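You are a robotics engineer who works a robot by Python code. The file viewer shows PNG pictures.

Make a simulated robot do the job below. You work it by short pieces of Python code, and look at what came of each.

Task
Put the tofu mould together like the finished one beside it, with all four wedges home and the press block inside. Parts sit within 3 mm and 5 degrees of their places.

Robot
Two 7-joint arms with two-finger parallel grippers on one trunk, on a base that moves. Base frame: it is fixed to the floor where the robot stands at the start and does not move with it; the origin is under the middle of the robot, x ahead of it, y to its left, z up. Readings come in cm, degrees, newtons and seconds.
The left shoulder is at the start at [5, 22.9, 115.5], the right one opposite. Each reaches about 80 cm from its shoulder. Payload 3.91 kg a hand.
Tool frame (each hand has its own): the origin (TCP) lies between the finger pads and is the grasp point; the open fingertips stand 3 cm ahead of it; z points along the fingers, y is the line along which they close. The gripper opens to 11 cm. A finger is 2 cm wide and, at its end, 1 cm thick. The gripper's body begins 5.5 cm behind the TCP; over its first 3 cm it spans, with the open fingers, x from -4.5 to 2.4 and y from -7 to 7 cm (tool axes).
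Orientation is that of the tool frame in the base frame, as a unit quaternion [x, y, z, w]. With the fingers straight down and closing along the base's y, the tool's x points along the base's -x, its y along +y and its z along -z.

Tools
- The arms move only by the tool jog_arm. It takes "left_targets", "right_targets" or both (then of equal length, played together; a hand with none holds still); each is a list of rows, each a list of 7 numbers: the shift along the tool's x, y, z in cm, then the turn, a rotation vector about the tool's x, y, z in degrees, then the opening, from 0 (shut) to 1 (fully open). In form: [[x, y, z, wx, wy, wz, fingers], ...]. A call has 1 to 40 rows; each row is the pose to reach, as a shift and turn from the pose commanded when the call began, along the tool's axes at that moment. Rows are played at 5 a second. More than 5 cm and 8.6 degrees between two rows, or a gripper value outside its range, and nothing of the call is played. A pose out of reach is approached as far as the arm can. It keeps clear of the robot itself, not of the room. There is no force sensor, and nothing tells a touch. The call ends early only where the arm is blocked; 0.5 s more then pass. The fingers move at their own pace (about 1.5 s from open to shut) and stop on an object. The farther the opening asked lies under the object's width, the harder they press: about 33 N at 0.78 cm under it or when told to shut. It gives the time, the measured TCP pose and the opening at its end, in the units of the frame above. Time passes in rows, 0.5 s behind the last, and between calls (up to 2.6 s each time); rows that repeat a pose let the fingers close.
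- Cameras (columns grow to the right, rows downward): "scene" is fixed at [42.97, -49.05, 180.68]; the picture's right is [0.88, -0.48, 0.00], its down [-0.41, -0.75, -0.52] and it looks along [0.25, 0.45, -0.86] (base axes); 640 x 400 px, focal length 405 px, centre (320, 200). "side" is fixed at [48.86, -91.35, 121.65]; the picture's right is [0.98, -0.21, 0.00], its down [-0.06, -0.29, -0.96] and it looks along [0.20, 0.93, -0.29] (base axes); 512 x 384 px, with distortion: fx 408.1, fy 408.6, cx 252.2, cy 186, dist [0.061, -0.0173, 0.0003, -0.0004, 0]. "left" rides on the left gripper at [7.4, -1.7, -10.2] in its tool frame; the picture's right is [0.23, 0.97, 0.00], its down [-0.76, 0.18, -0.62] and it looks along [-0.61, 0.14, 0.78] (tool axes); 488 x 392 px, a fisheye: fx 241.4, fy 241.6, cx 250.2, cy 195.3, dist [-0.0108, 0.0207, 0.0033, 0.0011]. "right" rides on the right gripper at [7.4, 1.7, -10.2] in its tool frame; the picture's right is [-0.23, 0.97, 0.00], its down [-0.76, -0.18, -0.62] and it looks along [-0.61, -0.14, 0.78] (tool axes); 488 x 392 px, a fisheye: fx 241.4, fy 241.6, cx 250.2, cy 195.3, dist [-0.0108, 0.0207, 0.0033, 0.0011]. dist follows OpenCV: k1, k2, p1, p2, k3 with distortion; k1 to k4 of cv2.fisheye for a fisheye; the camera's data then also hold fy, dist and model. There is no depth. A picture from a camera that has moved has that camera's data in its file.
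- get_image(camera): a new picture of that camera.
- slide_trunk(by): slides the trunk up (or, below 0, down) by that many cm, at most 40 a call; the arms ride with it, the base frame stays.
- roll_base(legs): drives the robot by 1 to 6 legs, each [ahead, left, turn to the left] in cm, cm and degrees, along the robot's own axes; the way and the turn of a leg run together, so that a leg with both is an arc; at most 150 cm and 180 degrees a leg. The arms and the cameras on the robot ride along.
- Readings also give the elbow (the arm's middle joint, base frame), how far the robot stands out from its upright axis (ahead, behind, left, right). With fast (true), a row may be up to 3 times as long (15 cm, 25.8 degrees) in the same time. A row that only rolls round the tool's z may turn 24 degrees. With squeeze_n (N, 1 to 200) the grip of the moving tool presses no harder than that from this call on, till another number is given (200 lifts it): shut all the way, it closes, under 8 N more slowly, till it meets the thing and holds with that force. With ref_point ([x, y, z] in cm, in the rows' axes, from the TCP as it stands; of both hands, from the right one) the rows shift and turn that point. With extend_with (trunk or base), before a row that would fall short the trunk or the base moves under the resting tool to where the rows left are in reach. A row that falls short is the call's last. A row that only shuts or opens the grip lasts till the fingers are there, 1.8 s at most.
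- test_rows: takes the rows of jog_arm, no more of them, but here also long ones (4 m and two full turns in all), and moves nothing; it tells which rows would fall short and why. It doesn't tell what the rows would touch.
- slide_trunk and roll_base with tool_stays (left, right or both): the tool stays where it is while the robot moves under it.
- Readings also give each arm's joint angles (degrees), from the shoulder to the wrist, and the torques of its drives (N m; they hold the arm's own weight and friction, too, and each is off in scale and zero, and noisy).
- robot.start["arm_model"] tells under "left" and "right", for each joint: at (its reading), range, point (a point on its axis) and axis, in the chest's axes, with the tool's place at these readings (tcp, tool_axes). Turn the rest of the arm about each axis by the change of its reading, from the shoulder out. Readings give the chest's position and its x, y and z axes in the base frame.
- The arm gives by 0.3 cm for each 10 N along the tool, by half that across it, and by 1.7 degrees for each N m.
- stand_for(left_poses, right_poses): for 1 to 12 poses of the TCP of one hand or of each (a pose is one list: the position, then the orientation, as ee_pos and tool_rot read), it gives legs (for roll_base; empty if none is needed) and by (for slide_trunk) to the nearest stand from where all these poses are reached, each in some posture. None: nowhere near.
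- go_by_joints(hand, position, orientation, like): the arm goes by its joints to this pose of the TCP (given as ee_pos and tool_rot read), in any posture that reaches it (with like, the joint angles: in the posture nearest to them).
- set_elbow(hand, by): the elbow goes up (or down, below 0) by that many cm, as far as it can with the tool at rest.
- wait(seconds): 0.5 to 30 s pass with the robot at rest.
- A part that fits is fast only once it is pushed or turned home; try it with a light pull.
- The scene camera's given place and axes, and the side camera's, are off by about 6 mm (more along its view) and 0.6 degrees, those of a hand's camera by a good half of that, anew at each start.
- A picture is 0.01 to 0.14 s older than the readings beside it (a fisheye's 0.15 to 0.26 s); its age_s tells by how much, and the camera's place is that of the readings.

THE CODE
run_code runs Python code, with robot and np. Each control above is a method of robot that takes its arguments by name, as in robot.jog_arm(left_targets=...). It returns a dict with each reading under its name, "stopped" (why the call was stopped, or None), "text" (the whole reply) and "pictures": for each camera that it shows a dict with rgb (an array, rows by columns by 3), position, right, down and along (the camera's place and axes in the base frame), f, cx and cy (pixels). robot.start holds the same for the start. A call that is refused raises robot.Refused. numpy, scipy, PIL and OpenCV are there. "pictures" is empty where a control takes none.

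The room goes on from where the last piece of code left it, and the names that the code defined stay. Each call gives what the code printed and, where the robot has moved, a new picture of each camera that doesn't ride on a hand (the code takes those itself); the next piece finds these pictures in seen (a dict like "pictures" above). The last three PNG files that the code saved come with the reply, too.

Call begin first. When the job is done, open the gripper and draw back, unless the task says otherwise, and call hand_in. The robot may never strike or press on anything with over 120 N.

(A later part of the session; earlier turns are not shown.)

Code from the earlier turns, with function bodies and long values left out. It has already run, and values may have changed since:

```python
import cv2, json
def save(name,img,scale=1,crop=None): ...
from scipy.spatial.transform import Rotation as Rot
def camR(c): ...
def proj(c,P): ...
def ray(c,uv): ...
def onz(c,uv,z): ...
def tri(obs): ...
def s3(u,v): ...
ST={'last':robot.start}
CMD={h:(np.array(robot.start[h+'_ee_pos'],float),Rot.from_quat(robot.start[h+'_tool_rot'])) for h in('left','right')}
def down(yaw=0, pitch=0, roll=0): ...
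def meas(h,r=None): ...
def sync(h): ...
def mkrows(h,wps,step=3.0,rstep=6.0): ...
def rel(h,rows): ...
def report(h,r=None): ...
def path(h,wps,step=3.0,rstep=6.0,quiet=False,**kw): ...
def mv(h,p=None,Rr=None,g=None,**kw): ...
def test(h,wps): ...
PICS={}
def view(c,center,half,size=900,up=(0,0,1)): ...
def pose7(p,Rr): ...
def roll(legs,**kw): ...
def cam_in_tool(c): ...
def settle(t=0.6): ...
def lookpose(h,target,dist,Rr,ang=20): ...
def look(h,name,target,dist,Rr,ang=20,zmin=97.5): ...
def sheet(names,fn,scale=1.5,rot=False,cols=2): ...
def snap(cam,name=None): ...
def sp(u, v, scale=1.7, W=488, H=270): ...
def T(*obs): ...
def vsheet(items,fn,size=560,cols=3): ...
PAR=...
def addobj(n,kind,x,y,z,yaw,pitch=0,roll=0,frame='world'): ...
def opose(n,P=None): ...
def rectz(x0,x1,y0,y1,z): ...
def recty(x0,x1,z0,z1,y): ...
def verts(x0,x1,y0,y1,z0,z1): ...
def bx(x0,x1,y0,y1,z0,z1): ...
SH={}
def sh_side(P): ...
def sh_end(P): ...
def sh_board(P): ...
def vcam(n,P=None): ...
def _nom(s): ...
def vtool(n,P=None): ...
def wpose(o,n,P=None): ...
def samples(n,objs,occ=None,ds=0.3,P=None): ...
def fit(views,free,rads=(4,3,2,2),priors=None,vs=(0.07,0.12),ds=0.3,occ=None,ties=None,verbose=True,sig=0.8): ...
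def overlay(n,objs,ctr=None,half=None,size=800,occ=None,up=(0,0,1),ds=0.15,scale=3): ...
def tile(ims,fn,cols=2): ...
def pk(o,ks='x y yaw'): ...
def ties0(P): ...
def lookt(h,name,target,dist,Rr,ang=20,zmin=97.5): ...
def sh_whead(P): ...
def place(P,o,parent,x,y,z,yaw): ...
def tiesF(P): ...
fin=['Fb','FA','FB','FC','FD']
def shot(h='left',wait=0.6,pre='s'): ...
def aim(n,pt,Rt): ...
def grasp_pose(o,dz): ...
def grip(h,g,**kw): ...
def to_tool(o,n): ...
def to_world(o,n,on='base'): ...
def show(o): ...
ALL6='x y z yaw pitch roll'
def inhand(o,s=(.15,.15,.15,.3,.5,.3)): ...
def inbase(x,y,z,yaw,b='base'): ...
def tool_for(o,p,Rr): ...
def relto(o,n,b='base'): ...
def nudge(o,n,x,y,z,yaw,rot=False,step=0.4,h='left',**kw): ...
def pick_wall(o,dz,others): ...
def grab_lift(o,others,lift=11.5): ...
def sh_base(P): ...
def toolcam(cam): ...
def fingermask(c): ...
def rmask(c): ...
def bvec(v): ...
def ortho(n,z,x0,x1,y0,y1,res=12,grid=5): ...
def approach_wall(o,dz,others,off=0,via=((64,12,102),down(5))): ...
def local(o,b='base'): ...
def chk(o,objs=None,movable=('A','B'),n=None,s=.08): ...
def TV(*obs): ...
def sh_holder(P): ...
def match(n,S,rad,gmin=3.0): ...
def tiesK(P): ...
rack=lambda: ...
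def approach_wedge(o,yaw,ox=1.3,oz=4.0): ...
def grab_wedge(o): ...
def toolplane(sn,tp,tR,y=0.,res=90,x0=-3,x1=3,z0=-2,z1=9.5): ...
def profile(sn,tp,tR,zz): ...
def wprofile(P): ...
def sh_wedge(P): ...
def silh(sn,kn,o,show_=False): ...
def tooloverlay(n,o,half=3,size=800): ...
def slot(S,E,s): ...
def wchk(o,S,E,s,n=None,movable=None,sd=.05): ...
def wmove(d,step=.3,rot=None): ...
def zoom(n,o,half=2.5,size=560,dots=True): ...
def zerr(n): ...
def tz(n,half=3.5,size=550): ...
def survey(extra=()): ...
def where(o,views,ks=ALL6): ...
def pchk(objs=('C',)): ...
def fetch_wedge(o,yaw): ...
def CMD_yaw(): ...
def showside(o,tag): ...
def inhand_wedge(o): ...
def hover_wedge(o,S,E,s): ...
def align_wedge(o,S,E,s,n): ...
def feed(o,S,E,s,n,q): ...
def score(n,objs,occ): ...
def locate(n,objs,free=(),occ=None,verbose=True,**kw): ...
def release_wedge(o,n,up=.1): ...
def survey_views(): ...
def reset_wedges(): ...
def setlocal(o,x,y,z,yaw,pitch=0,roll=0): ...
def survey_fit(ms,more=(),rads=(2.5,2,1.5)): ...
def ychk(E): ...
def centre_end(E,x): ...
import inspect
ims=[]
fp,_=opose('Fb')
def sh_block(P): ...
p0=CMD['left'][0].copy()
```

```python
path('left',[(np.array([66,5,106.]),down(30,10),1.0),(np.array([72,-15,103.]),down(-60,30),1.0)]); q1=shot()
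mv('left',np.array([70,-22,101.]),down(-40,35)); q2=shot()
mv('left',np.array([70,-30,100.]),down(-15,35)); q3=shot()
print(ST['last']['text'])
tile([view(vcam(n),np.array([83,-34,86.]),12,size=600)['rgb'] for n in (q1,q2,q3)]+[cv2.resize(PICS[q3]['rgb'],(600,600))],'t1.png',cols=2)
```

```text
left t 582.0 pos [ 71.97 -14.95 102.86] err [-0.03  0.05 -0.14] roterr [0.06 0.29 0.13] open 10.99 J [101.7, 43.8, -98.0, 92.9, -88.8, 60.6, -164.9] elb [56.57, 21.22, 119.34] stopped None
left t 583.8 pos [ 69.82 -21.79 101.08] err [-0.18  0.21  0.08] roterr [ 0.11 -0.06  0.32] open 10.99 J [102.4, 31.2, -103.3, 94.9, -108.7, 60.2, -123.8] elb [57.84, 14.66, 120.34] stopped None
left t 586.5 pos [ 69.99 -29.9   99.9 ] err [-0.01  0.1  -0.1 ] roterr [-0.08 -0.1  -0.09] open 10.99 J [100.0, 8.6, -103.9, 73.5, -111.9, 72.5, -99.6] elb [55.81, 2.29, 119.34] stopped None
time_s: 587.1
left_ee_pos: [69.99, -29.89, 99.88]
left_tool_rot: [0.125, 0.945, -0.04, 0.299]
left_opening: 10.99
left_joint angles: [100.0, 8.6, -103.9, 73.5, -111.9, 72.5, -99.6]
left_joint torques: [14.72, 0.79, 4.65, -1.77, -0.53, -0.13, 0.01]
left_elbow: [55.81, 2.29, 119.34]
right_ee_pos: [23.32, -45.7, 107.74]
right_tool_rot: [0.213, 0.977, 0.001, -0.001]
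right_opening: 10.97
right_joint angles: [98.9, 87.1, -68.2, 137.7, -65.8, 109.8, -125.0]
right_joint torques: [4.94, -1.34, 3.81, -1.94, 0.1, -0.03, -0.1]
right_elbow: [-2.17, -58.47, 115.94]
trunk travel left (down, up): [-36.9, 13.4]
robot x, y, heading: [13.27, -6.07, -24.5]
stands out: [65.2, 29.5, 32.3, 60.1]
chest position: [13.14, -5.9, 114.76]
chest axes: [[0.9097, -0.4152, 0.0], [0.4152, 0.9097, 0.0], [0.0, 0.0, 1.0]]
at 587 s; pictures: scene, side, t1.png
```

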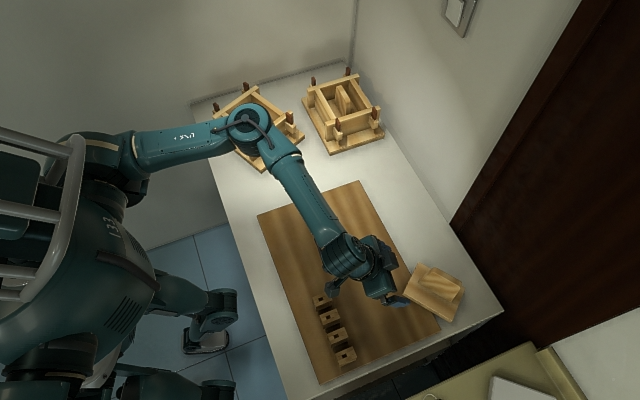

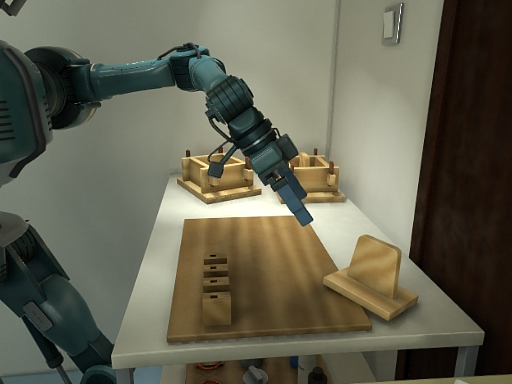

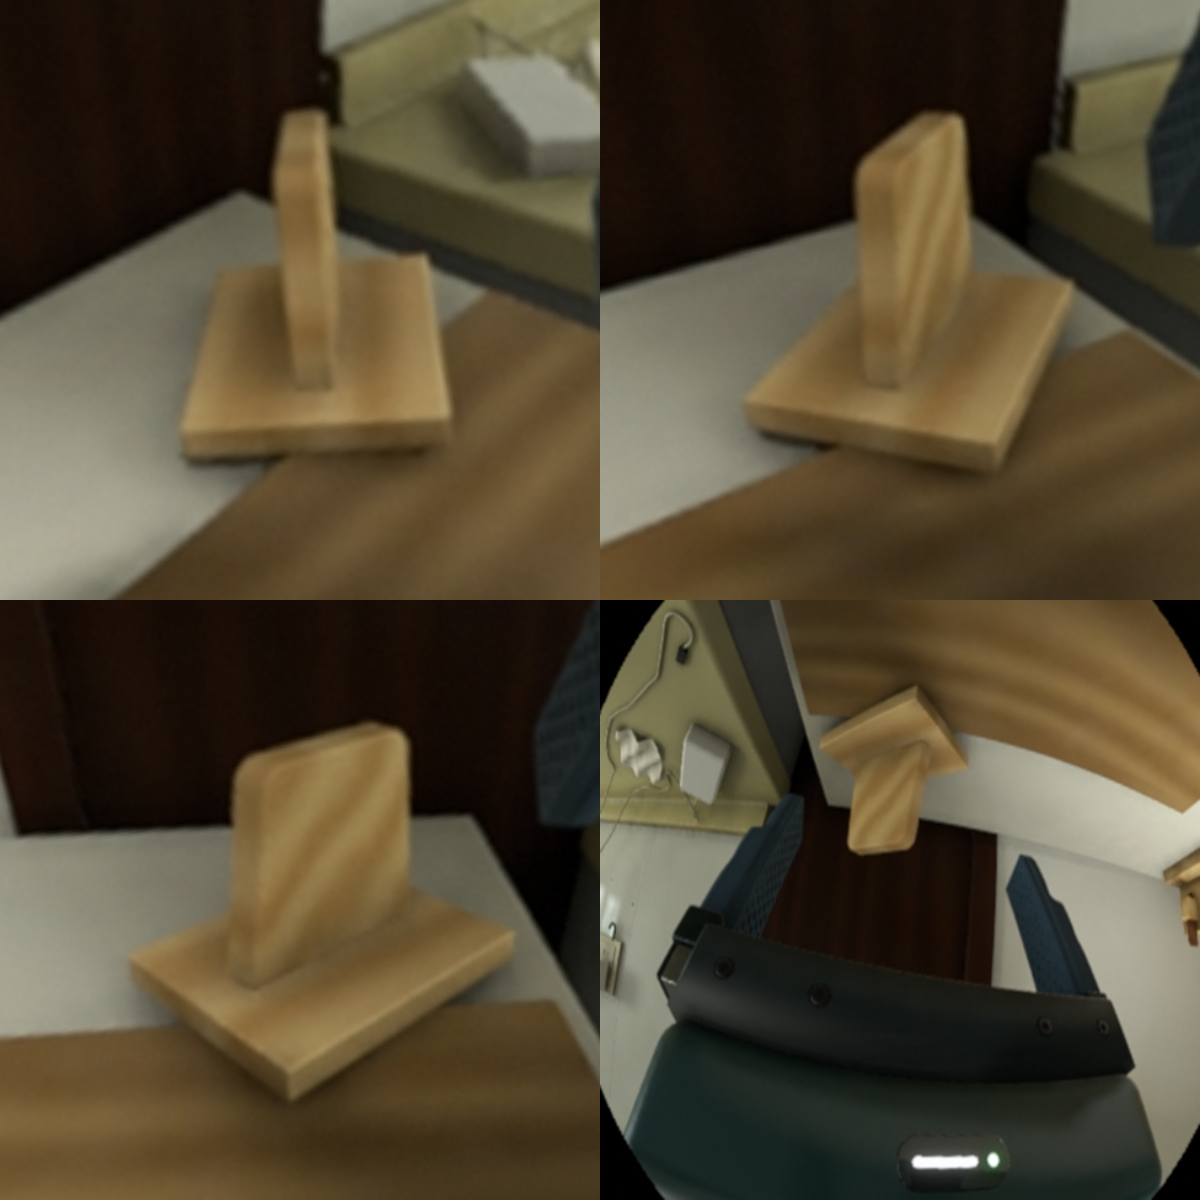

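```python
c=np.array([83,-34,86.])
V1,V2,V3=[view(vcam(n),c,12,size=600) for n in (q1,q2,q3)]; V4=view(vcam('b1'),c,11,size=500)
def T(o):
    r=tri(o); print(r); return r[0] if isinstance(r,tuple) else r
NL=T([(V1,(183,430)),(V2,(147,402)),(V3,(132,359))])
NR=T([(V1,(449,418)),(V2,(396,445)),(V3,(290,472)),(V4,(60,285))])
FR=T([(V1,(426,256)),(V2,(473,282)),(V3,(514,334)),(V4,(320,375))])
FL=T([(V1,(220,270)),(V4,(411,285))])
ex=(FR-NR+FL-NL)/2; ey=(NL-NR+FL-FR)/2; print(np.linalg.norm(ex),np.linalg.norm(ey))
ex/=np.linalg.norm(ex); ez=np.cross(ex,ey); ez/=np.linalg.norm(ez); ey=np.cross(ez,ex)
Rb=Rot.from_matrix(np.c_[ex,ey,ez]); cb=(NL+NR+FR+FL)/4-1.5*ez
addobj('PB','block',*cb,*Rb.as_euler('ZYX',degrees=True)); show('PB')
tile([overlay(n,['PB'],c,12,600) for n in (q1,q2,q3,'b1')],'t1.png',cols=2)
```

```text
(array([ 83.642, -27.147,  83.77 ]), [array([0.9, 1.9]), array([0.1, 1.3]), array([ 0.5, -3.1])])
(array([ 74.981, -31.684,  85.296]), [array([ 7.1, -2.4]), array([-0.4,  0.2]), array([-8.8, -2.5]), array([2.9, 3.5])])
(array([ 81.242, -42.384,  84.482]), [array([ 5.1, -1.3]), array([-1.2,  0.2]), array([-5.9, -4.2]), array([0.3, 4.6])])
(array([ 89.511, -37.111,  83.719]), [array([-1.3, -1.9]), array([-1.4,  1.9])])
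11.98803266830603 9.850486040393836
PB world [ 82.167 -34.623  82.828 -59.587   2.067  -6.655]
at 587 s; pictures: t1.png
```

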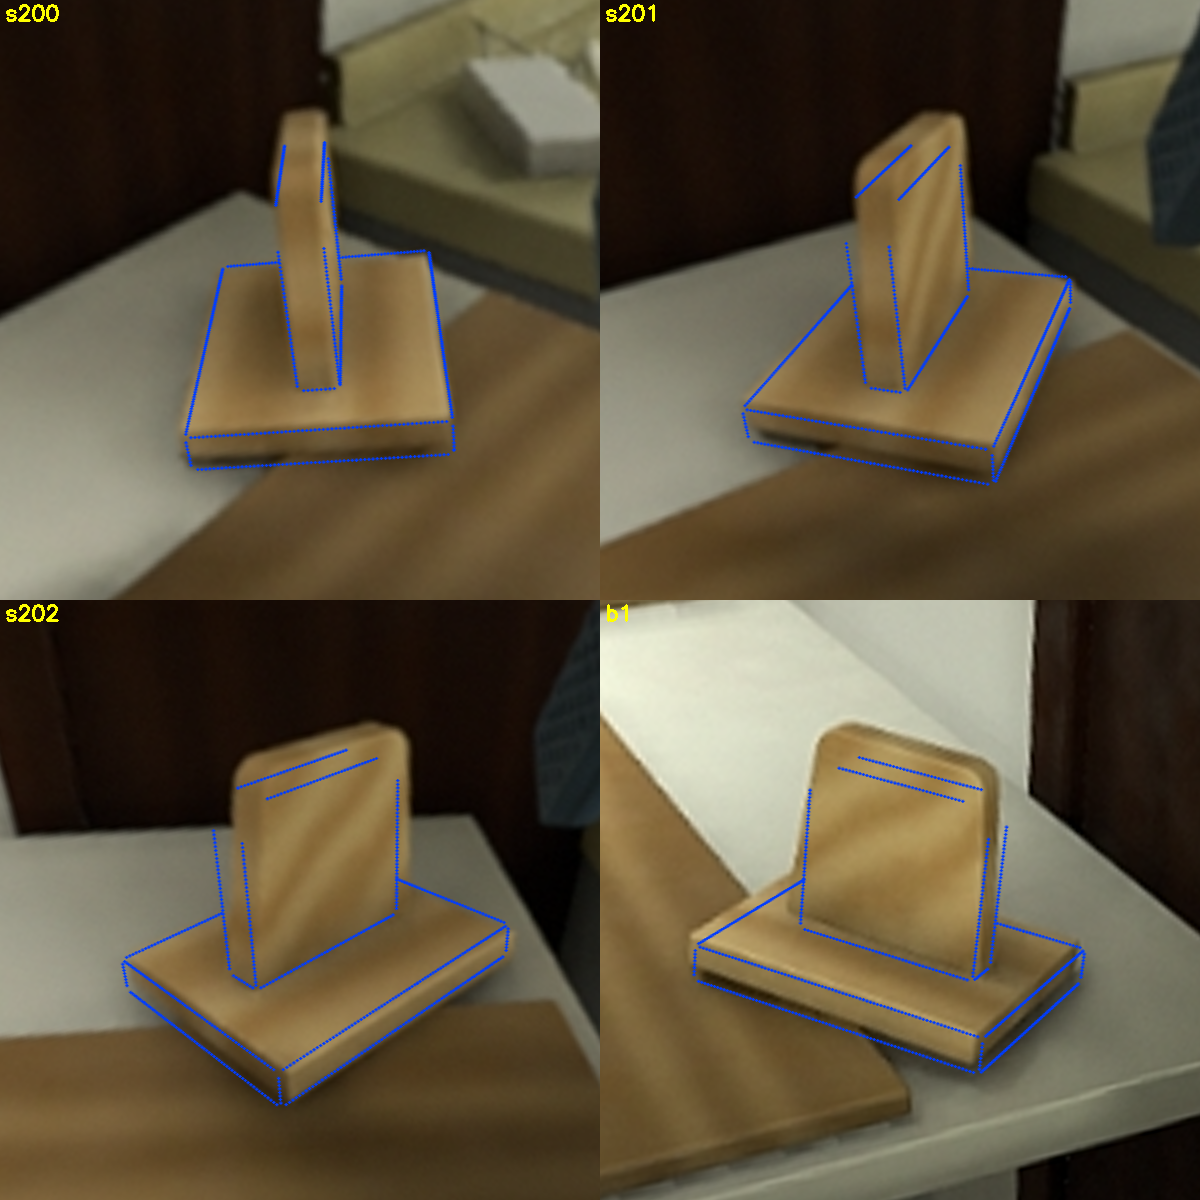

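```python
PAR.update(gH=9.8,pH=1.25,gL_=8.0,pL=12.3,pW=9.6)
PAR['PB.z']+=.2; PAR['PB.pitch']=3.5
vw={n:['PB','board'] for n in (q1,q2,q3,'b1')}
fit(vw,pk('PB',ALL6)+['pL','pW','pH','gL_','gT','gH'],rads=(5,4,3,2,1.5),vs=(.2,.25),ds=.2)
tile([overlay(n,['PB','board'],c,12,600) for n in (q1,q2,q3,'b1')],'t1.png',cols=2)
fp,fR=opose('Fb'); addobj('FP','block',*fp,fR.as_euler('ZYX',degrees=True)[0])
tile([overlay(n,['FP'],fp+[0,0,5],11,600,occ=fin+['FP']) for n in ('F1','F2','F3','L2')],'t2.png',cols=2)
```

```text
n 2997 med|e| 0.182
PB.x=82.002(0.033)  PB.y=-34.251(0.036)  PB.z=83.385(0.030)  PB.yaw=-59.491(0.210)  PB.pitch=3.829(0.210)  PB.roll=-5.919(0.227)  pL=12.654(0.047)  pW=9.654(0.053)  pH=1.128(0.022)  gL_=7.950(0.072)  gT=1.375(0.049)  gH=9.415(0.049)
at 587 s; pictures: t1.png, t2.png
```

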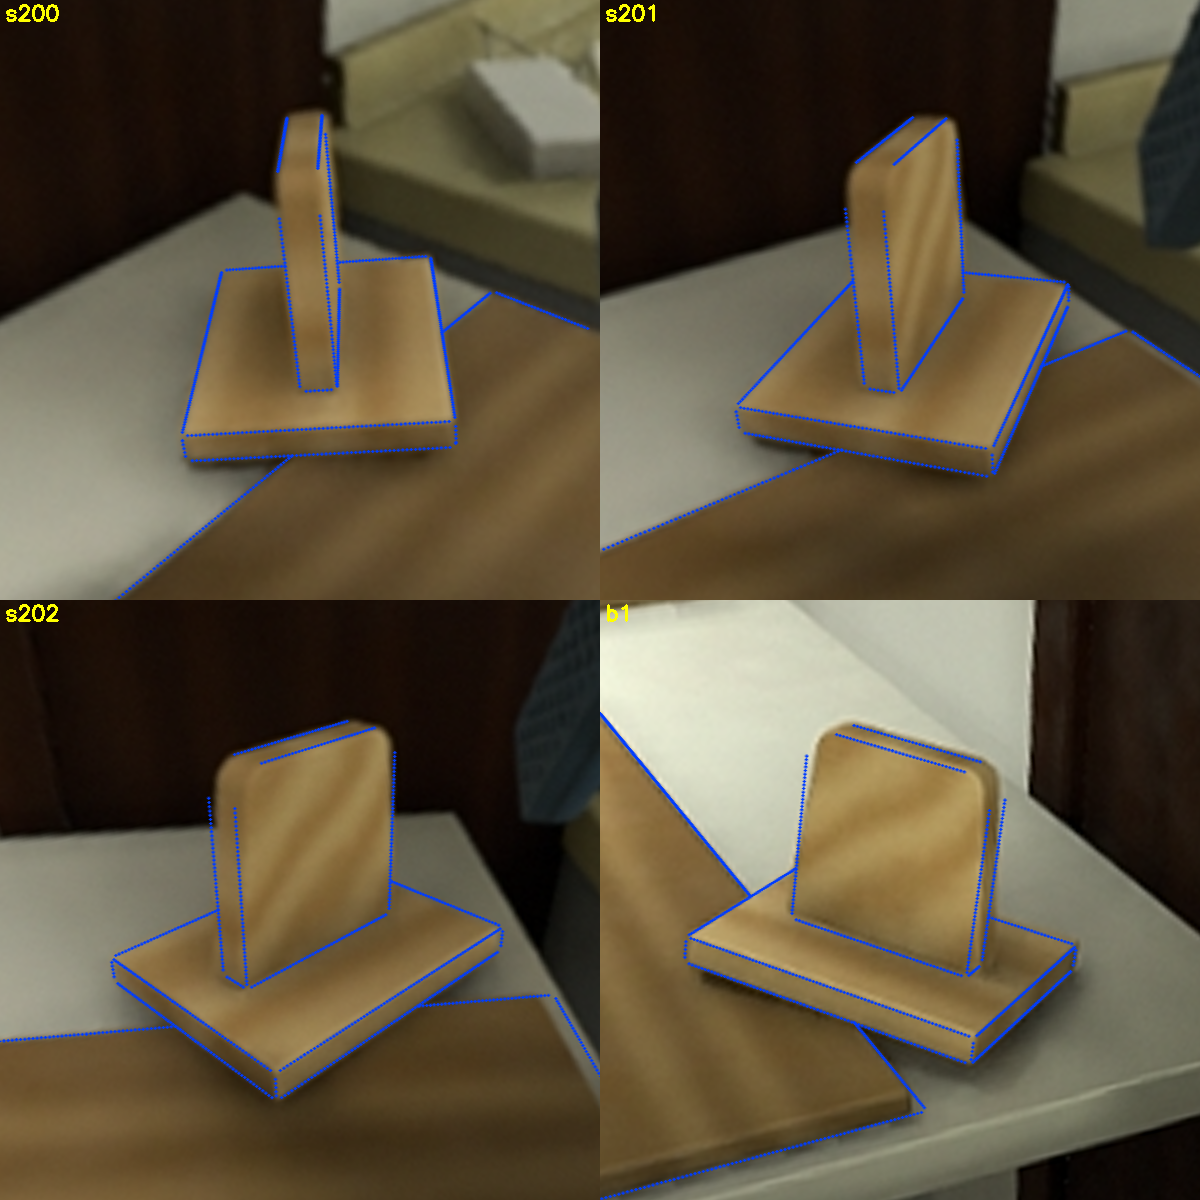

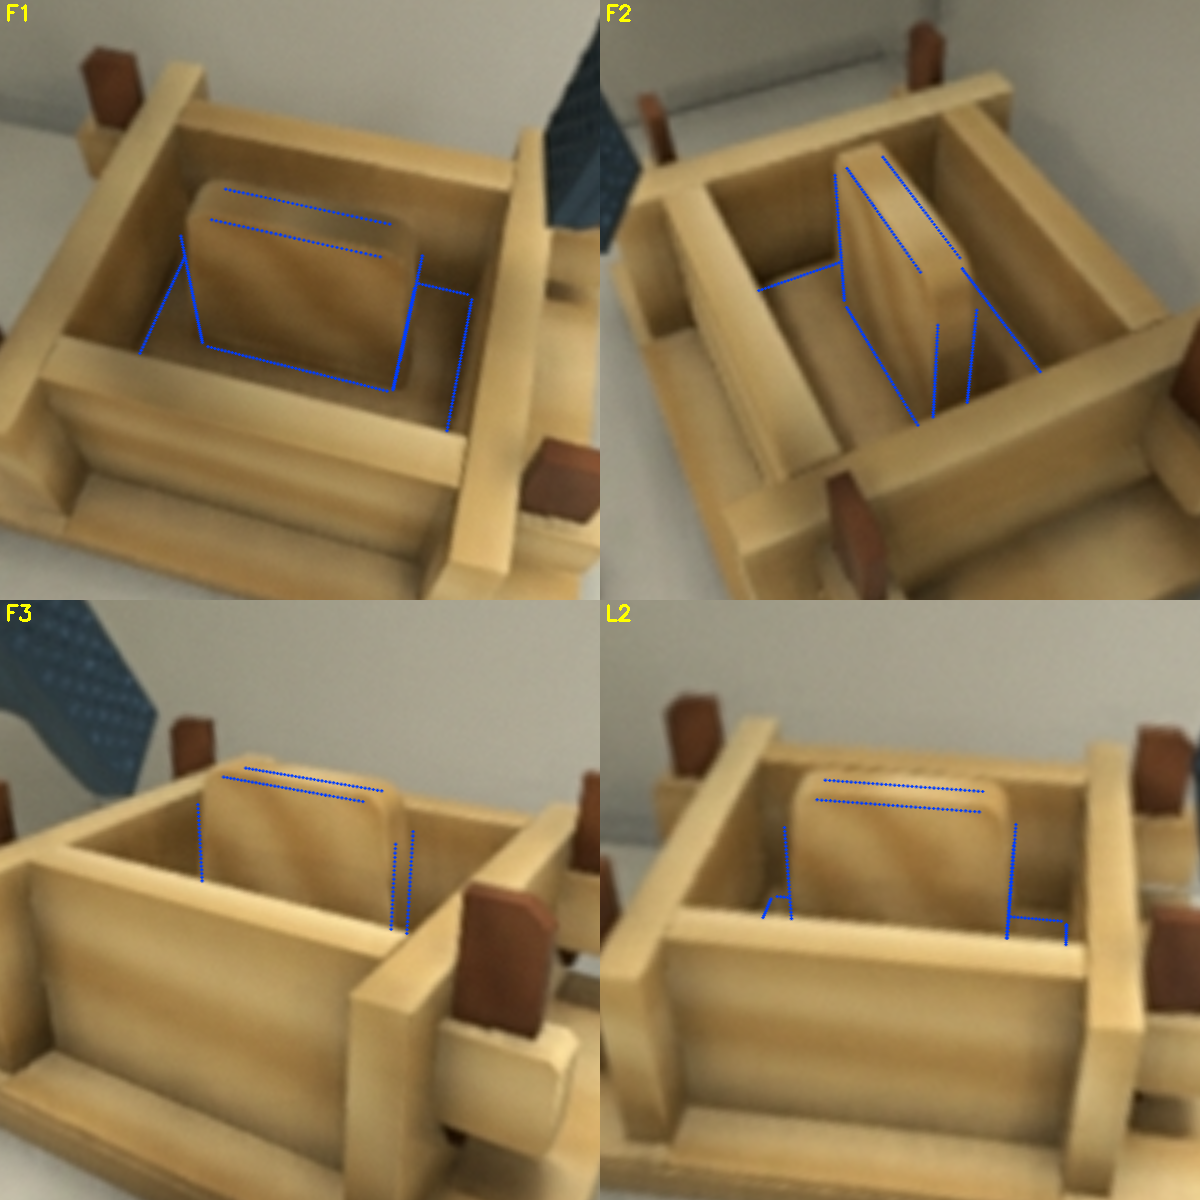

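```python
PAR.update(pH=1.6,pc=.45,pci=.45,gH=9.85,gL_=8.5,gL2=7.2,gT=1.45)
p,Rr=opose('PB'); p=p-Rr.apply([0,0,.45]); PAR['PB.x'],PAR['PB.y'],PAR['PB.z']=p
def sh_block(P):
    a=P['pL']/2;b=P['pW']/2;h=P['pH']; l=P['gL_']/2; l2=P['gL2']/2;t=P['gT']/2;H=P['gH'];r=P['gR']; c=P['pc']
    E=rectz(-a,a,-b,b,h)+rectz(-a,a,-b,b,c)+verts(-a,a,-b,b,c,h)
    E+=rectz(-l,l,-t,t,h)
    for y in(-t,t):
        E+=[[(-l2+r,y,H),(l2-r,y,H)]]
        for s in(-1,1): E+=[[(s*l,y,h),(s*l2,y,H-r)]]
    B=[bx(-a,a,-b,b,c,h),bx(-l2+r,l2-r,-t,t,h,H)]
    for k in range(1,6):
        f=k/5; ll=l+(l2-l)*f; B.append(bx(-ll,ll,-t,t,h,h+(H-r-h)*f))
    return E,B
SH['block']=sh_block
vw={n:['PB','board'] for n in (q1,q2,q3,'b1')}
vw.update({n:['FP']+fin for n in ('F1','F2','F3','L2')})
fit(vw,pk('PB',ALL6)+['pL','pW','pc','pH','gL_','gL2','gT','gH','FP.x','FP.y','FP.yaw'],rads=(3,2,1.5,1.5),vs=(.15,.2),ds=.2,priors={'pH':(1.6,.2)})
print(local('FP','Fb'))
p,Rr=opose('PB'); print([ (p+Rr.apply([sx*5.9,sy*4.4,0])).round(2) for sx in(-1,1) for sy in(-1,1)])
tile([overlay(n,['PB','board'],c,12,600) for n in (q1,q2,q3,'b1')],'t1.png',cols=2)
tile([overlay(n,['FP'],fp+[0,0,5],11,600,occ=fin+['FP']) for n in ('F1','F2','F3','L2')],'t2.png',cols=2)
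```

```text
n 7739 med|e| 0.179
PB.x=82.012(0.031)  PB.y=-34.194(0.032)  PB.z=83.013(0.042)  PB.yaw=-59.310(0.199)  PB.pitch=4.069(0.201)  PB.roll=-5.782(0.208)  pL=12.683(0.041)  pW=9.598(0.046)  pc=0.335(0.044)  pH=1.454(0.040)  gL_=8.859(0.094)  gL2=7.321(0.055)  gT=1.512(0.028)  gH=9.691(0.029)  FP.x=91.160(0.029)  FP.y=25.132(0.025)  FP.yaw=84.197(0.349)
[-0.   -0.    0.    0.39  0.    0.  ]
[array([ 75.26, -31.39,  83.87]), array([ 82.76, -26.87,  82.99]), array([ 81.27, -41.52,  83.04]), array([ 88.76, -36.99,  82.15])]
at 587 s; pictures: t1.png, t2.png
```

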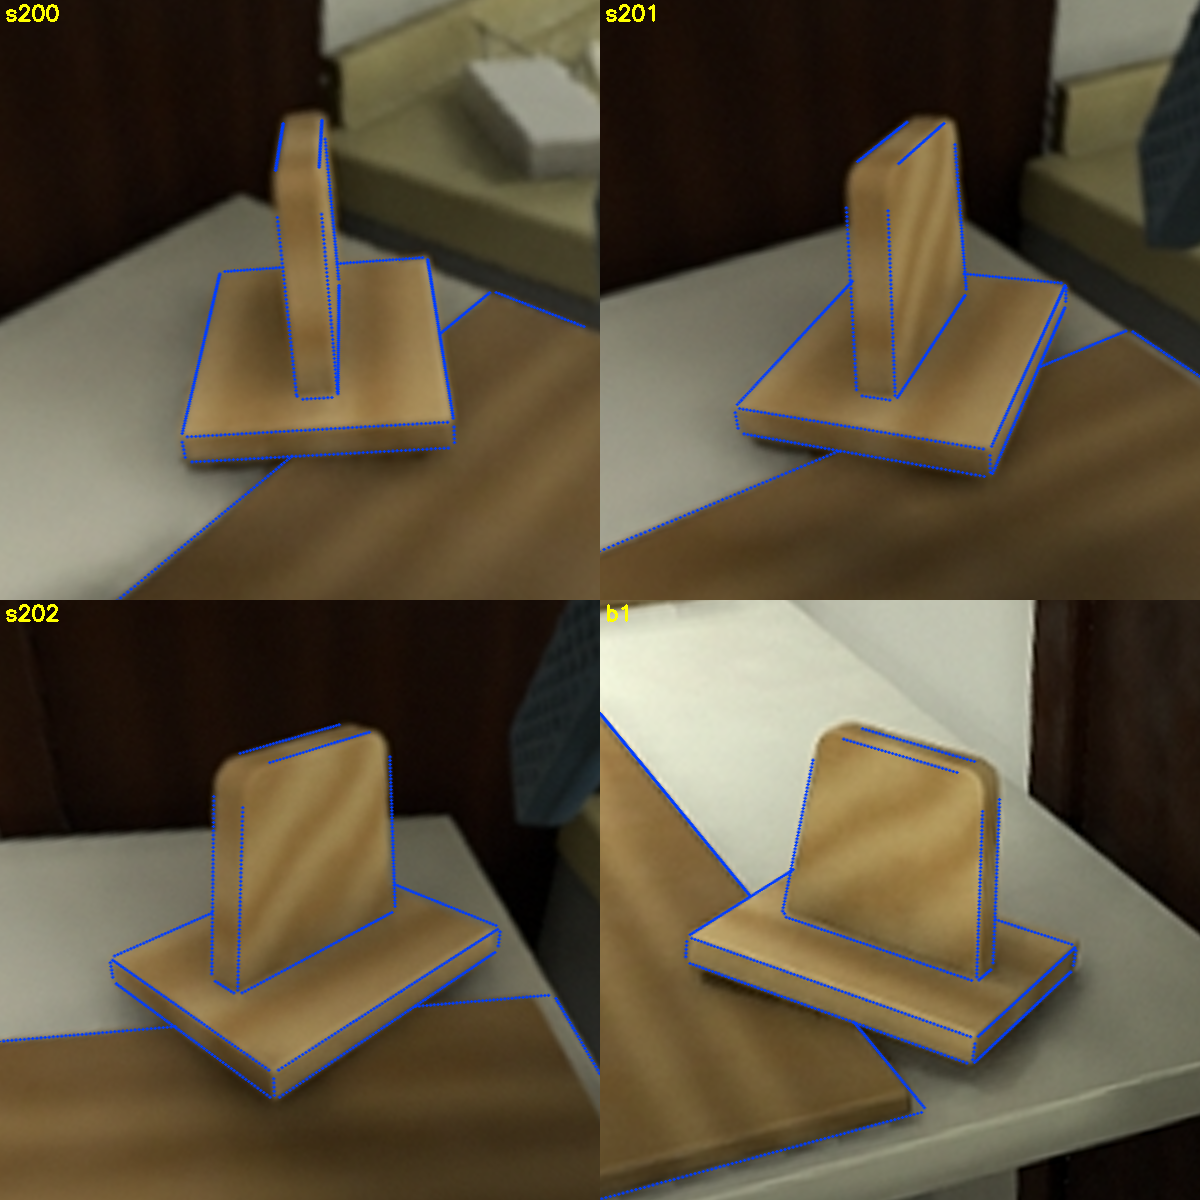

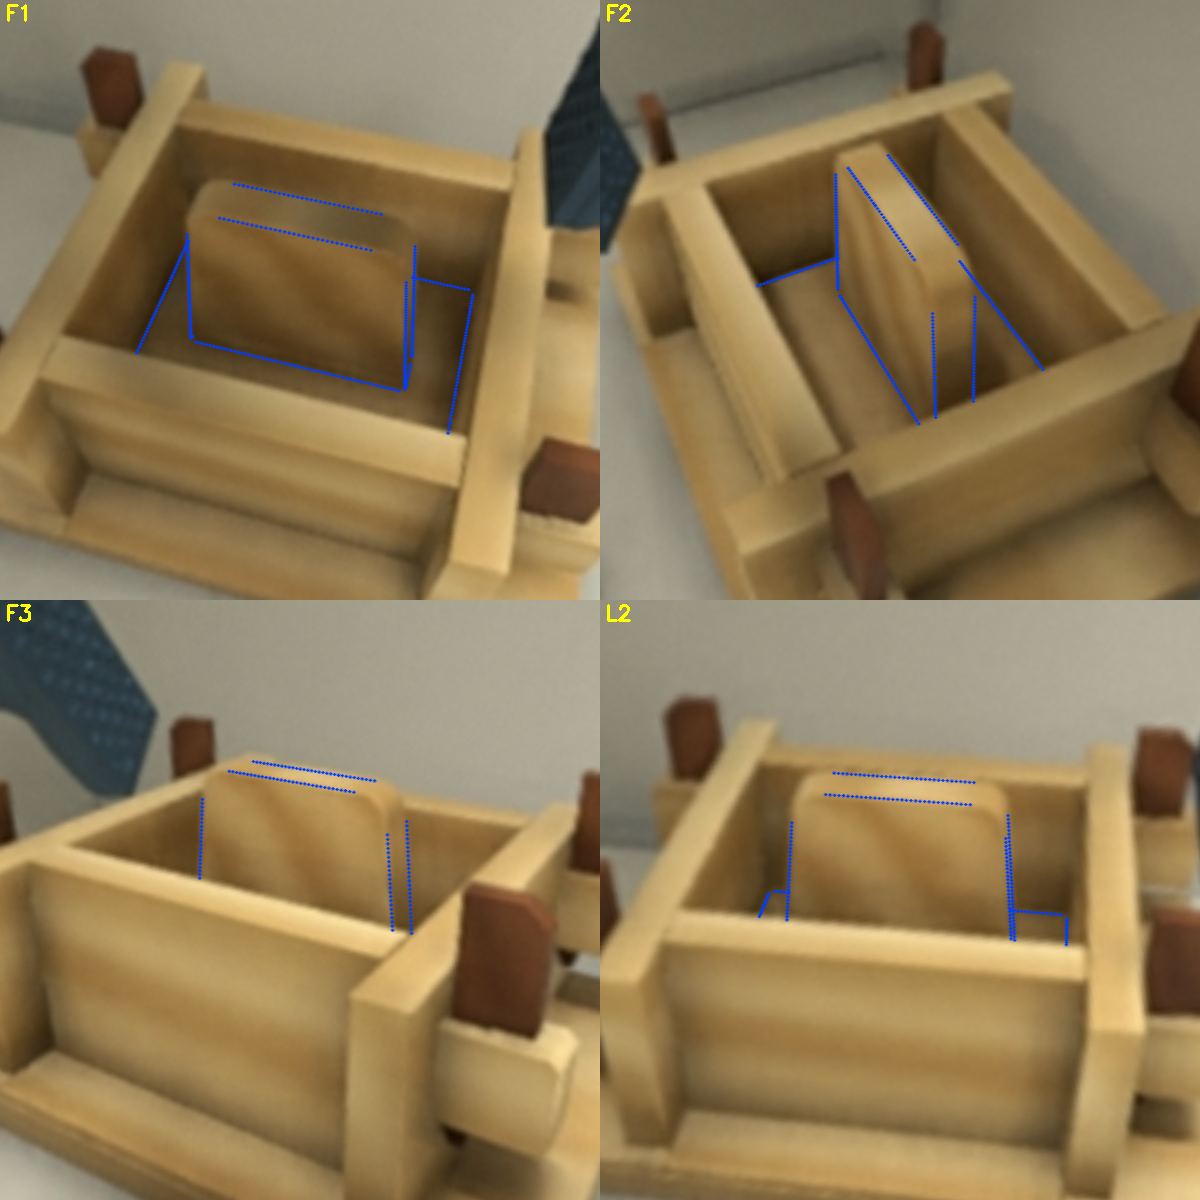

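```python
p,Rb=opose('PB')
def gpose(x,z,lean,back=0,o='PB',flip=0):
    p,Rb=opose(o); Rt=Rb*down(flip,lean); return p+Rb.apply([x,0,z])-Rt.apply([0,0,back]),Rt
for lean in (25,30,35,40,45):
    for x in (0,-1.5):
        print(lean,x,end=' '); 
        g=gpose(x,7.3,lean); a=gpose(x,7.3,lean,8)
        r=robot.test_rows(left_targets=rel('left',mkrows('left',[a,g,(g[0]+[0,0,4],g[1])],30,45))); print(r['text'][:260].replace('\n',' | '))
```

```text
25 0 left hand would fall short: row 2, 3, 4 (row 2: joint 7 at its end (1 is at the shoulder); short by 3.5 cm and 13.0 degrees; no clear posture reaches the last pose from here; it does with the base 20.0 cm ahead and 0.0 to the left; with extend_with the robot l
25 -1.5 left hand would fall short: row 2, 3, 4 (row 2: joint 7 at its end (1 is at the shoulder); short by 2.8 cm and 12.0 degrees; no clear posture reaches the last pose from here; it does with the base 10.0 cm ahead and 0.0 to the left; with extend_with the robot l
30 0 left hand would fall short: row 2, 3, 4 (row 2: joint 7 at its end (1 is at the shoulder); short by 2.7 cm and 11.0 degrees; no clear posture reaches the last pose from here; it does with the base 10.0 cm ahead and 0.0 to the left; with extend_with the robot l
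30 -1.5 left hand would fall short: row 2, 3, 4 (row 2: joint 7 at its end (1 is at the shoulder); short by 2.1 cm and 9.0 degrees; no clear posture reaches the last pose from here; it does with the base 10.0 cm ahead and 0.0 to the left; with extend_with the robot lo
35 0 left hand would fall short: row 1, 2, 3 (row 1: joint 7 at its end (1 is at the shoulder); short by 2.1 cm and 8.0 degrees; no clear posture reaches the last pose from here; it does with the base 10.0 cm ahead and 0.0 to the left; with extend_with the robot lo
35 -1.5 left hand would fall short: row 1, 2, 3 (row 1: joint 7 at its end (1 is at the shoulder); short by 1.6 cm and 7.0 degrees; no clear posture reaches the last pose from here; it does with the base 10.0 cm ahead and 0.0 to the left; with extend_with the robot lo
40 0 left hand would fall short: row 1, 2, 3 (row 1: joint 7 at its end (1 is at the shoulder); short by 1.5 cm and 6.0 degrees; no clear posture reaches the last pose from here; it does with the base 10.0 cm ahead and 0.0 to the left; with extend_with the robot lo
40 -1.5 left hand would fall short: row 1, 2, 3 (row 1: joint 7 at its end (1 is at the shoulder); short by 1.1 cm and 5.0 degrees; no clear posture reaches the last pose from here; it does with the base 10.0 cm ahead and 0.0 to the left; it does with the tool turned 
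45 0 left hand would fall short: row 1, 2, 3 (row 1: joint 7 at its end (1 is at the shoulder); short by 1.0 cm and 4.0 degrees; no clear posture reaches the last pose from here; it does with the base 10.0 cm ahead and 0.0 to the left; with extend_with the robot lo
45 -1.5 left hand would fall short: row 1, 2, 3 (row 1: joint 7 at its end (1 is at the shoulder); short by 0.7 cm and 3.0 degrees; another posture of the arm reaches the last pose; with extend_with the robot looks for a place from which the rows are in reach)
at 587 s; pictures: scene, side
```

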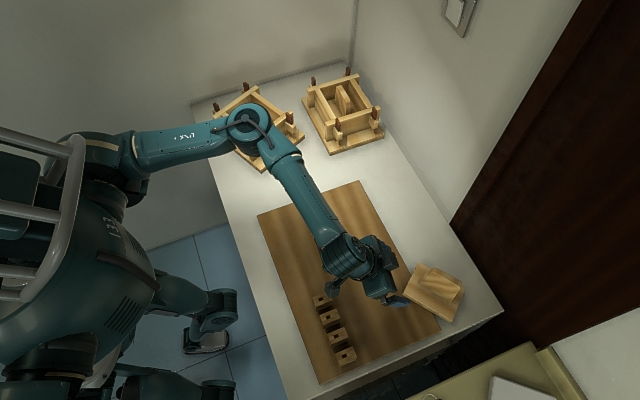

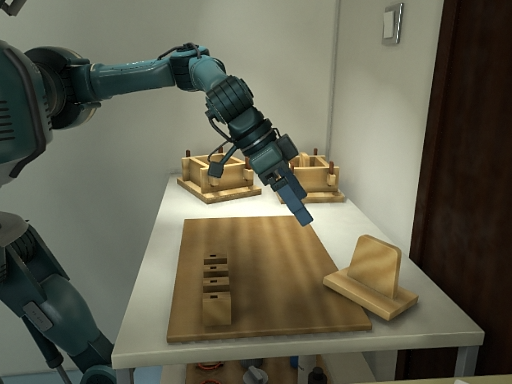

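```python
def gpose(x,z,lean,back=0,o='PB',flip=0):
    p,Rb=opose(o); Rt=Rb*down(0,lean)*Rot.from_euler('z',flip,degrees=True); return p+Rb.apply([x,0,z])-Rt.apply([0,0,back]),Rt
pc,Rc=CMD['left']
mid=[(pc+[0,3,4],Rc*Rot.from_euler('z',-60,degrees=True)),(pc+[0,3,4],Rc*Rot.from_euler('z',-120,degrees=True))]
print((mid[1][1]*Rc.inv()).as_rotvec(degrees=True))
for lean in (25,30,35,40,45):
    for x in (0,-1.5):
        print(lean,x,end=' '); 
        g=gpose(x,7.3,lean,flip=180); a=gpose(x,7.3,lean,8,flip=180)
        r=robot.test_rows(left_targets=rel('left',mkrows('left',mid+[a,g,(g[0]+[0,0,4],g[1])],30,45))); print(r['text'][:200].replace('\n',' | '))
```

```text
[-66.484  17.814  98.298]
25 0 left hand would fall short: row 5, 6, 7 (row 5: the arm is stretched; short by 3.3 cm and 10.0 degrees; no clear posture reaches the last pose from here; it does with the base 20.0 cm ahead and 0.0 to
25 -1.5 left hand would fall short: row 5, 6, 7 (row 5: the arm is stretched; short by 2.0 cm and 6.0 degrees; no clear posture reaches the last pose from here; it does with the base 10.0 cm ahead and 0.0 to 
30 0 left hand would fall short: row 5, 6, 7 (row 5: the arm is stretched; short by 1.6 cm and 4.0 degrees; no clear posture reaches the last pose from here; it does with the base 10.0 cm ahead and 0.0 to 
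30 -1.5 left hand would fall short: row 6, 7 (row 6: the arm is stretched; short by 7.9 cm and 1.0 degrees; no clear posture reaches the last pose from here; it does with the base 10.0 cm ahead and 0.0 to the
35 0 left hand would fall short: row 6, 7 (row 6: the arm is stretched; short by 7.4 cm and 0.0 degrees; no clear posture reaches the last pose from here; it does with the base 10.0 cm ahead and 0.0 to the
35 -1.5 left hand would fall short: row 6, 7 (row 6: the arm is stretched; short by 4.8 cm and 0.0 degrees; no clear posture reaches the last pose from here; it does with the base 10.0 cm ahead and 0.0 to the
40 0 left hand would fall short: row 6, 7 (row 6: the arm is stretched; short by 4.5 cm and 0.0 degrees; no clear posture reaches the last pose from here; it does with the base 10.0 cm ahead and 0.0 to the
40 -1.5 left hand would fall short: row 6, 7 (row 6: the arm is stretched; short by 1.9 cm and 0.0 degrees; no clear posture reaches the last pose from here; it does with the base 10.0 cm ahead and 0.0 to the
45 0 left hand would fall short: row 6, 7 (row 6: the arm is stretched; short by 2.1 cm and 0.0 degrees; no clear posture reaches the last pose from here; it does with the base 10.0 cm ahead and 0.0 to the
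45 -1.5 every row is in reach
at 587 s; pictures: scene, side
```

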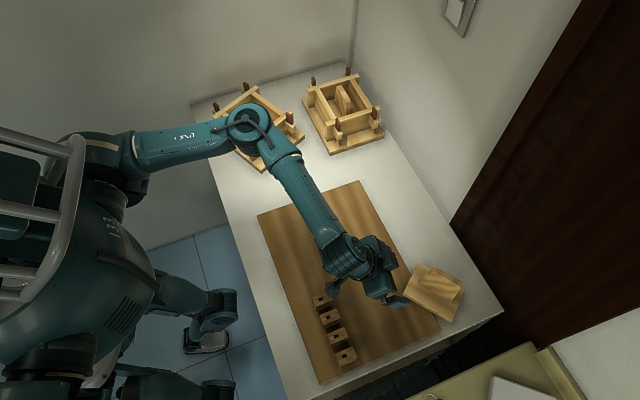

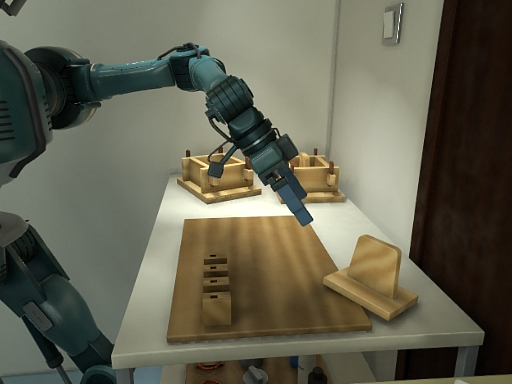

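```python
LEAN=53; GX,GZ=-1.0,7.2
g=gpose(GX,GZ,LEAN,flip=180); a=gpose(GX,GZ,LEAN,9,flip=180)
print(g[0],a[0])
test('left',mid+[a,g,(g[0]+Rb.apply([1.5,0,0]),g[1]),(g[0]+[0,0,4],g[1])])
path('left',[(mid[0][0],mid[0][1],.6),(mid[1][0],mid[1][1],.6),(a[0]+[0,0,2],a[1],.6),(a[0],a[1],.6)])
n=shot(); print(locate(n,['PB','board']))
tile([overlay(n,['PB','board']),cv2.resize(PICS[n]['rgb'],None,fx=2,fy=2)],'t1.png',cols=1) if False else save('t1.png',overlay(n,['PB','board']))
```

```text
[ 82.386 -33.403  90.229] [ 79.391 -27.288  96.114]
left hand would fall short: row 8 (row 8: the arm is stretched; short by 0.6 cm and 0.0 degrees; another posture of the arm reaches the last pose; with extend_with the robot looks for a place from which the rows are in reach)
left t 593.4 pos [ 79.56 -27.13  95.89] err [ 0.169  0.158 -0.224] roterr [ 0.04 -0.01  0.28] open 6.63 J [73.7, 24.3, -71.5, 64.4, -106.2, 44.8, 4.7] elb [57.19, 11.04, 107.13] stopped None
n 142 med|e| 0.133

s203 true tcp [ 79.686 -26.895  95.871] minus cmd [ 0.296  0.393 -0.243] [ 0.53 -0.12  0.21]
(array([ 79.686, -26.895,  95.871]), Rotation.from_matrix(array([[ 0.405, -0.85 ,  0.337],
                            [-0.529, -0.518, -0.672],
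                            [ 0.746,  0.094, -0.659]])))
at 594 s; pictures: scene, side, t1.png
```

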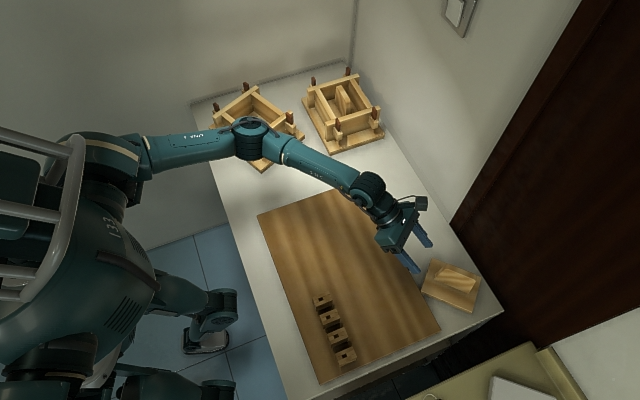

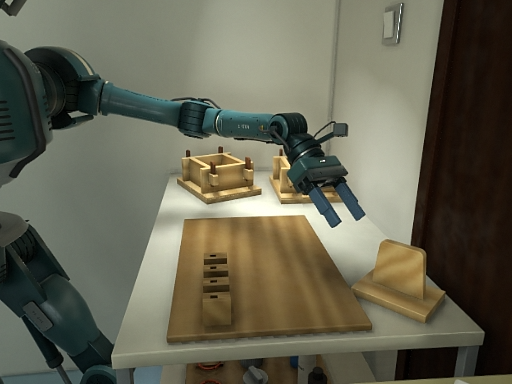

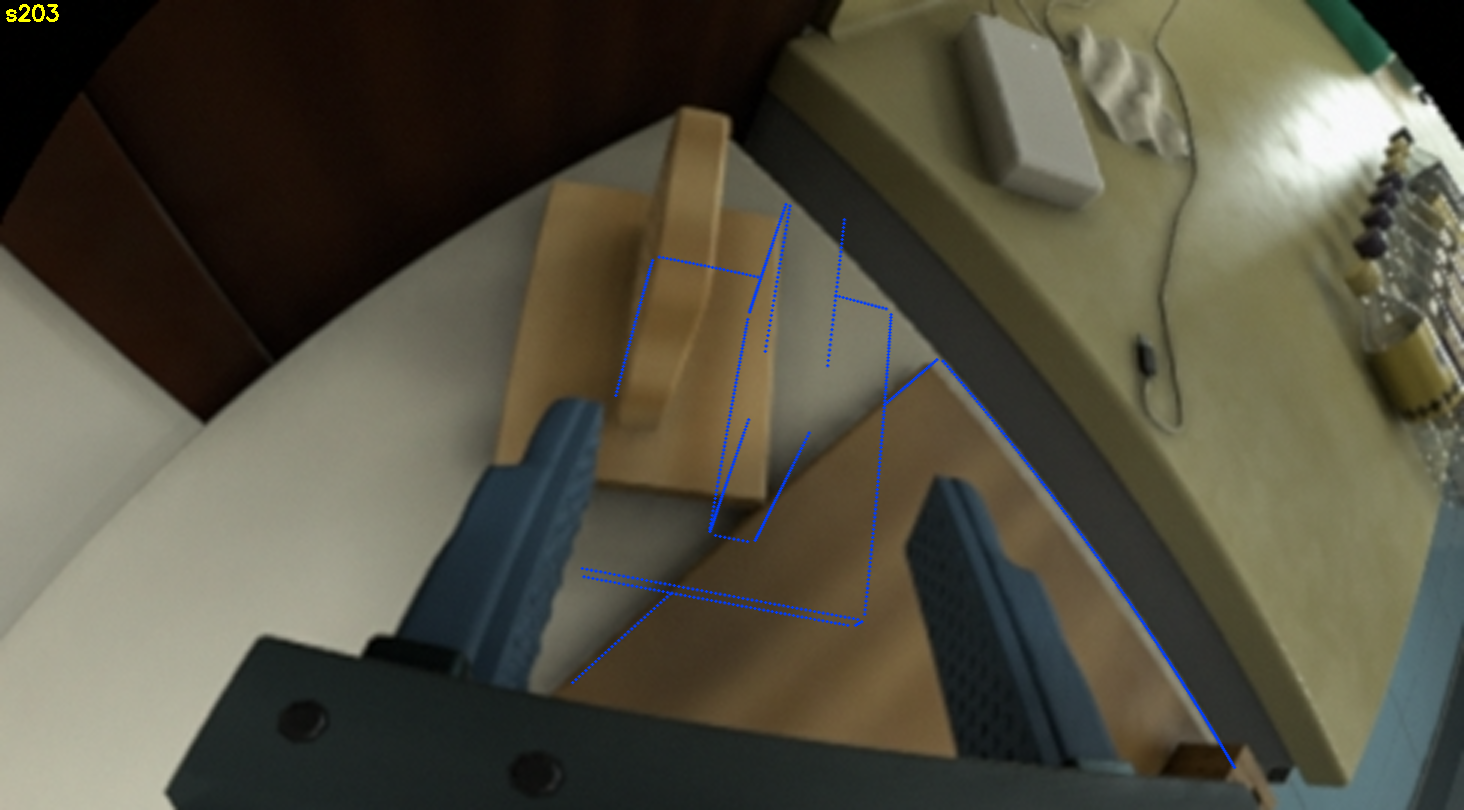

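```python
old=opose('PB')
snap('side','b2'); snap('scene','b3')
for k in 'xyzabc': PAR[n+'@'+k]=0.
# planned clearance of finger points along the last path
pts=np.array([[sx,sy,z] for sx in(-1,1) for sy in(-7,-5.5,-3.3,3.3,5.5,7) for z in(3,0)]+[[x,y,-5.5] for x in(-4.5,2.4) for y in(-7,7)]+[[9,-1.7,-8]])
sv=CMD['left']; CMD['left']=(pc,Rc); rows=mkrows('left',[(mid[0][0],mid[0][1],.6),(mid[1][0],mid[1][1],.6),(a[0]+[0,0,2],a[1],.6),(a[0],a[1],.6)],3,6); CMD['left']=sv
print(len(rows),[round(float((r[0]+r[1].apply(pts))[:,2].min()),1) for r in rows])
c2=np.array([87,-35,86.]); V=view(vcam('b2'),c2,12,size=700); Vh=view(vcam(n),c2,12,size=700)
tile([V['rgb'],Vh['rgb']],'t1.png',cols=2)
d=np.abs(PICS['b2']['rgb'].astype(int)-PICS['b1']['rgb']).sum(2); d2_=np.abs(PICS['b3']['rgb'].astype(int)-PICS['b0']['rgb']).sum(2)
save('t2.png',np.clip(np.hstack([d[:384],d2_[:384]])*2,0,255).astype(np.uint8)[...,None].repeat(3,2))
```

```text
29 [97.0, 96.9, 97.0, 97.0, 97.0, 97.1, 97.2, 97.4, 97.6, 97.8, 97.6, 97.5, 97.5, 97.5, 97.5, 97.5, 97.5, 97.5, 97.6, 97.8, 97.4, 97.1, 96.8, 96.6, 96.4, 96.3, 95.9, 94.7, 92.7]
at 594 s; pictures: t1.png, t2.png
```

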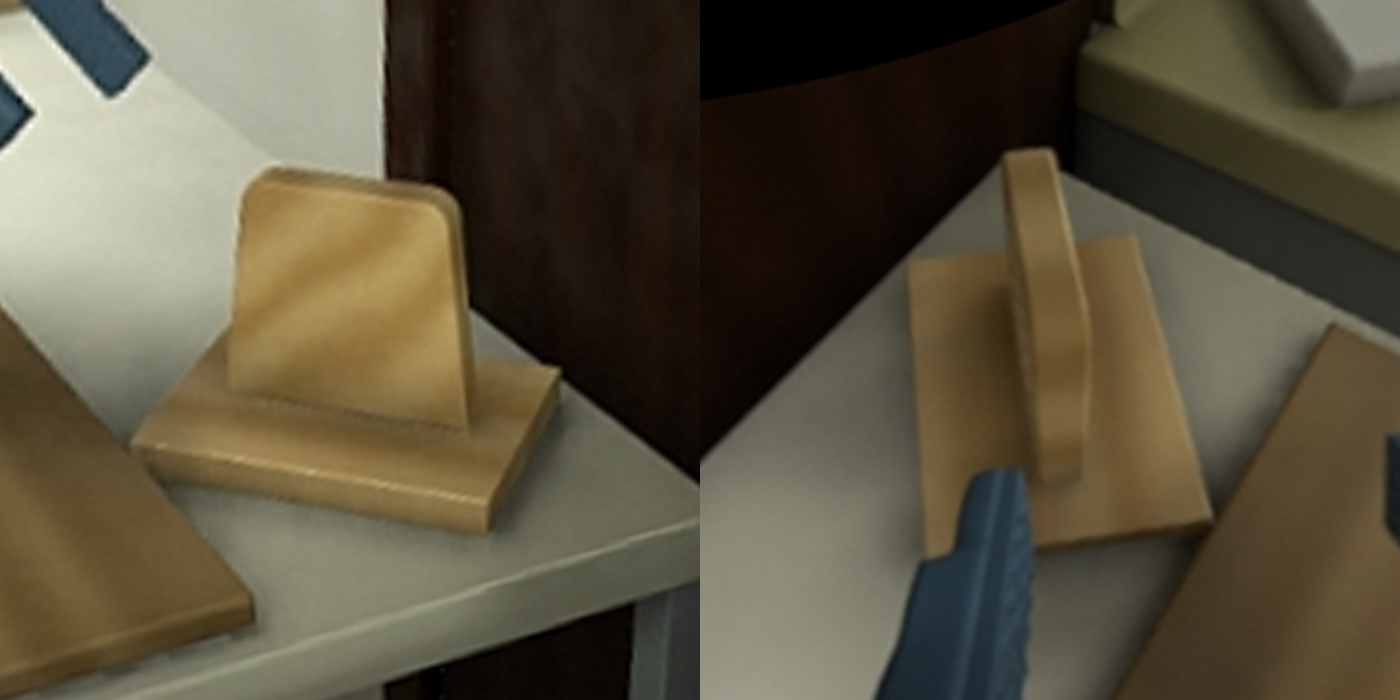

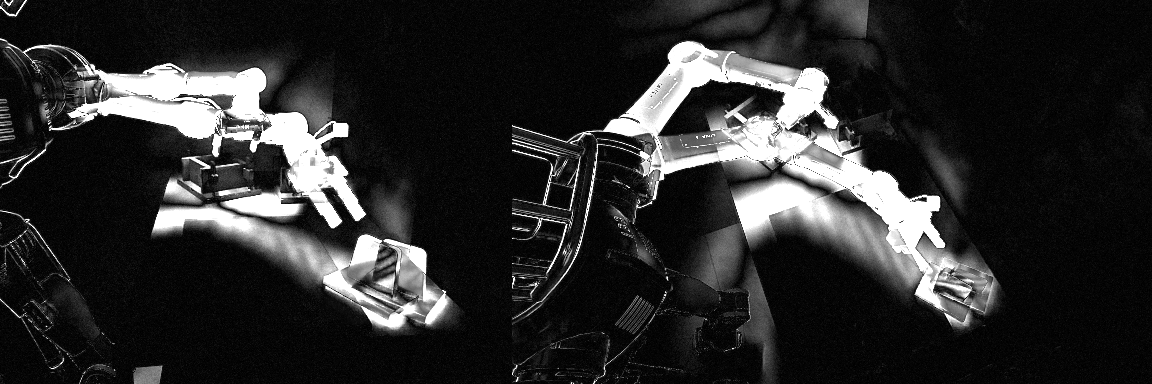

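```python
NR=T([(V,(134,442)),(Vh,(513,518))]); FR=T([(V,(489,500)),(Vh,(437,237))]); FL=T([(V,(558,370)),(Vh,(208,260))])
cb=(NR+FL)/2; yw=np.degrees(np.arctan2(*(FR-NR)[1::-1]))
addobj('PB','block',cb[0],cb[1],82.0,yw)
fit({n:['PB','board'],'b2':['PB','board']},pk('PB',ALL6),rads=(5,4,3,2,1.5),vs=(.2,.25),ds=.2)
print('shift',opose('PB')[0]-old[0])
tile([overlay(m,['PB','board'],c2,12,600) for m in (n,'b2')],'t1.png',cols=2)
for lean in (0,15,30,45,55,65):
    ps=[np.r_[gpose(-.5,7.3,lean,b,flip=180)[0],gpose(0,7.3,lean,flip=180)[1].as_quat()].tolist() for b in (0,8)]
    print(lean,robot.stand_for(left_poses=ps)['text'].replace('\n',' | '))
```

```text
(array([ 79.699, -32.918,  83.796]), [array([ 3.1, -0.6]), array([2.2, 2.6])])
(array([ 87.058, -42.741,  83.893]), [array([-1.4,  0.8]), array([-0.7, -1. ])])
(array([ 94.622, -37.165,  83.894]), [array([ 2.1, -1.7]), array([1.4, 1.9])])
n 1576 med|e| 0.222
PB.x=87.352(0.030)  PB.y=-34.619(0.040)  PB.z=82.089(0.034)  PB.yaw=-53.253(0.236)  PB.pitch=-0.484(0.262)  PB.roll=0.431(0.212)
shift [ 5.34  -0.425 -0.924]
0 legs: [[0.0, -7.5, 0.0], [0.0, 0.0, -60.0]] | by: 0.0
15 legs: [[0.0, -7.5, 0.0], [0.0, 0.0, -60.0]] | by: 0.0
30 legs: [[0.0, -7.5, 0.0], [0.0, 0.0, -60.0]] | by: -10.0
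45 legs: [[0.0, -7.5, 0.0], [0.0, 0.0, -60.0]] | by: 0.0
55 legs: [[0.0, -7.5, 0.0], [0.0, 0.0, -30.0]] | by: -10.0
65 legs: [[0.0, -7.5, 0.0], [0.0, 0.0, -30.0]] | by: -10.0
at 594 s; pictures: scene, side, t1.png
```

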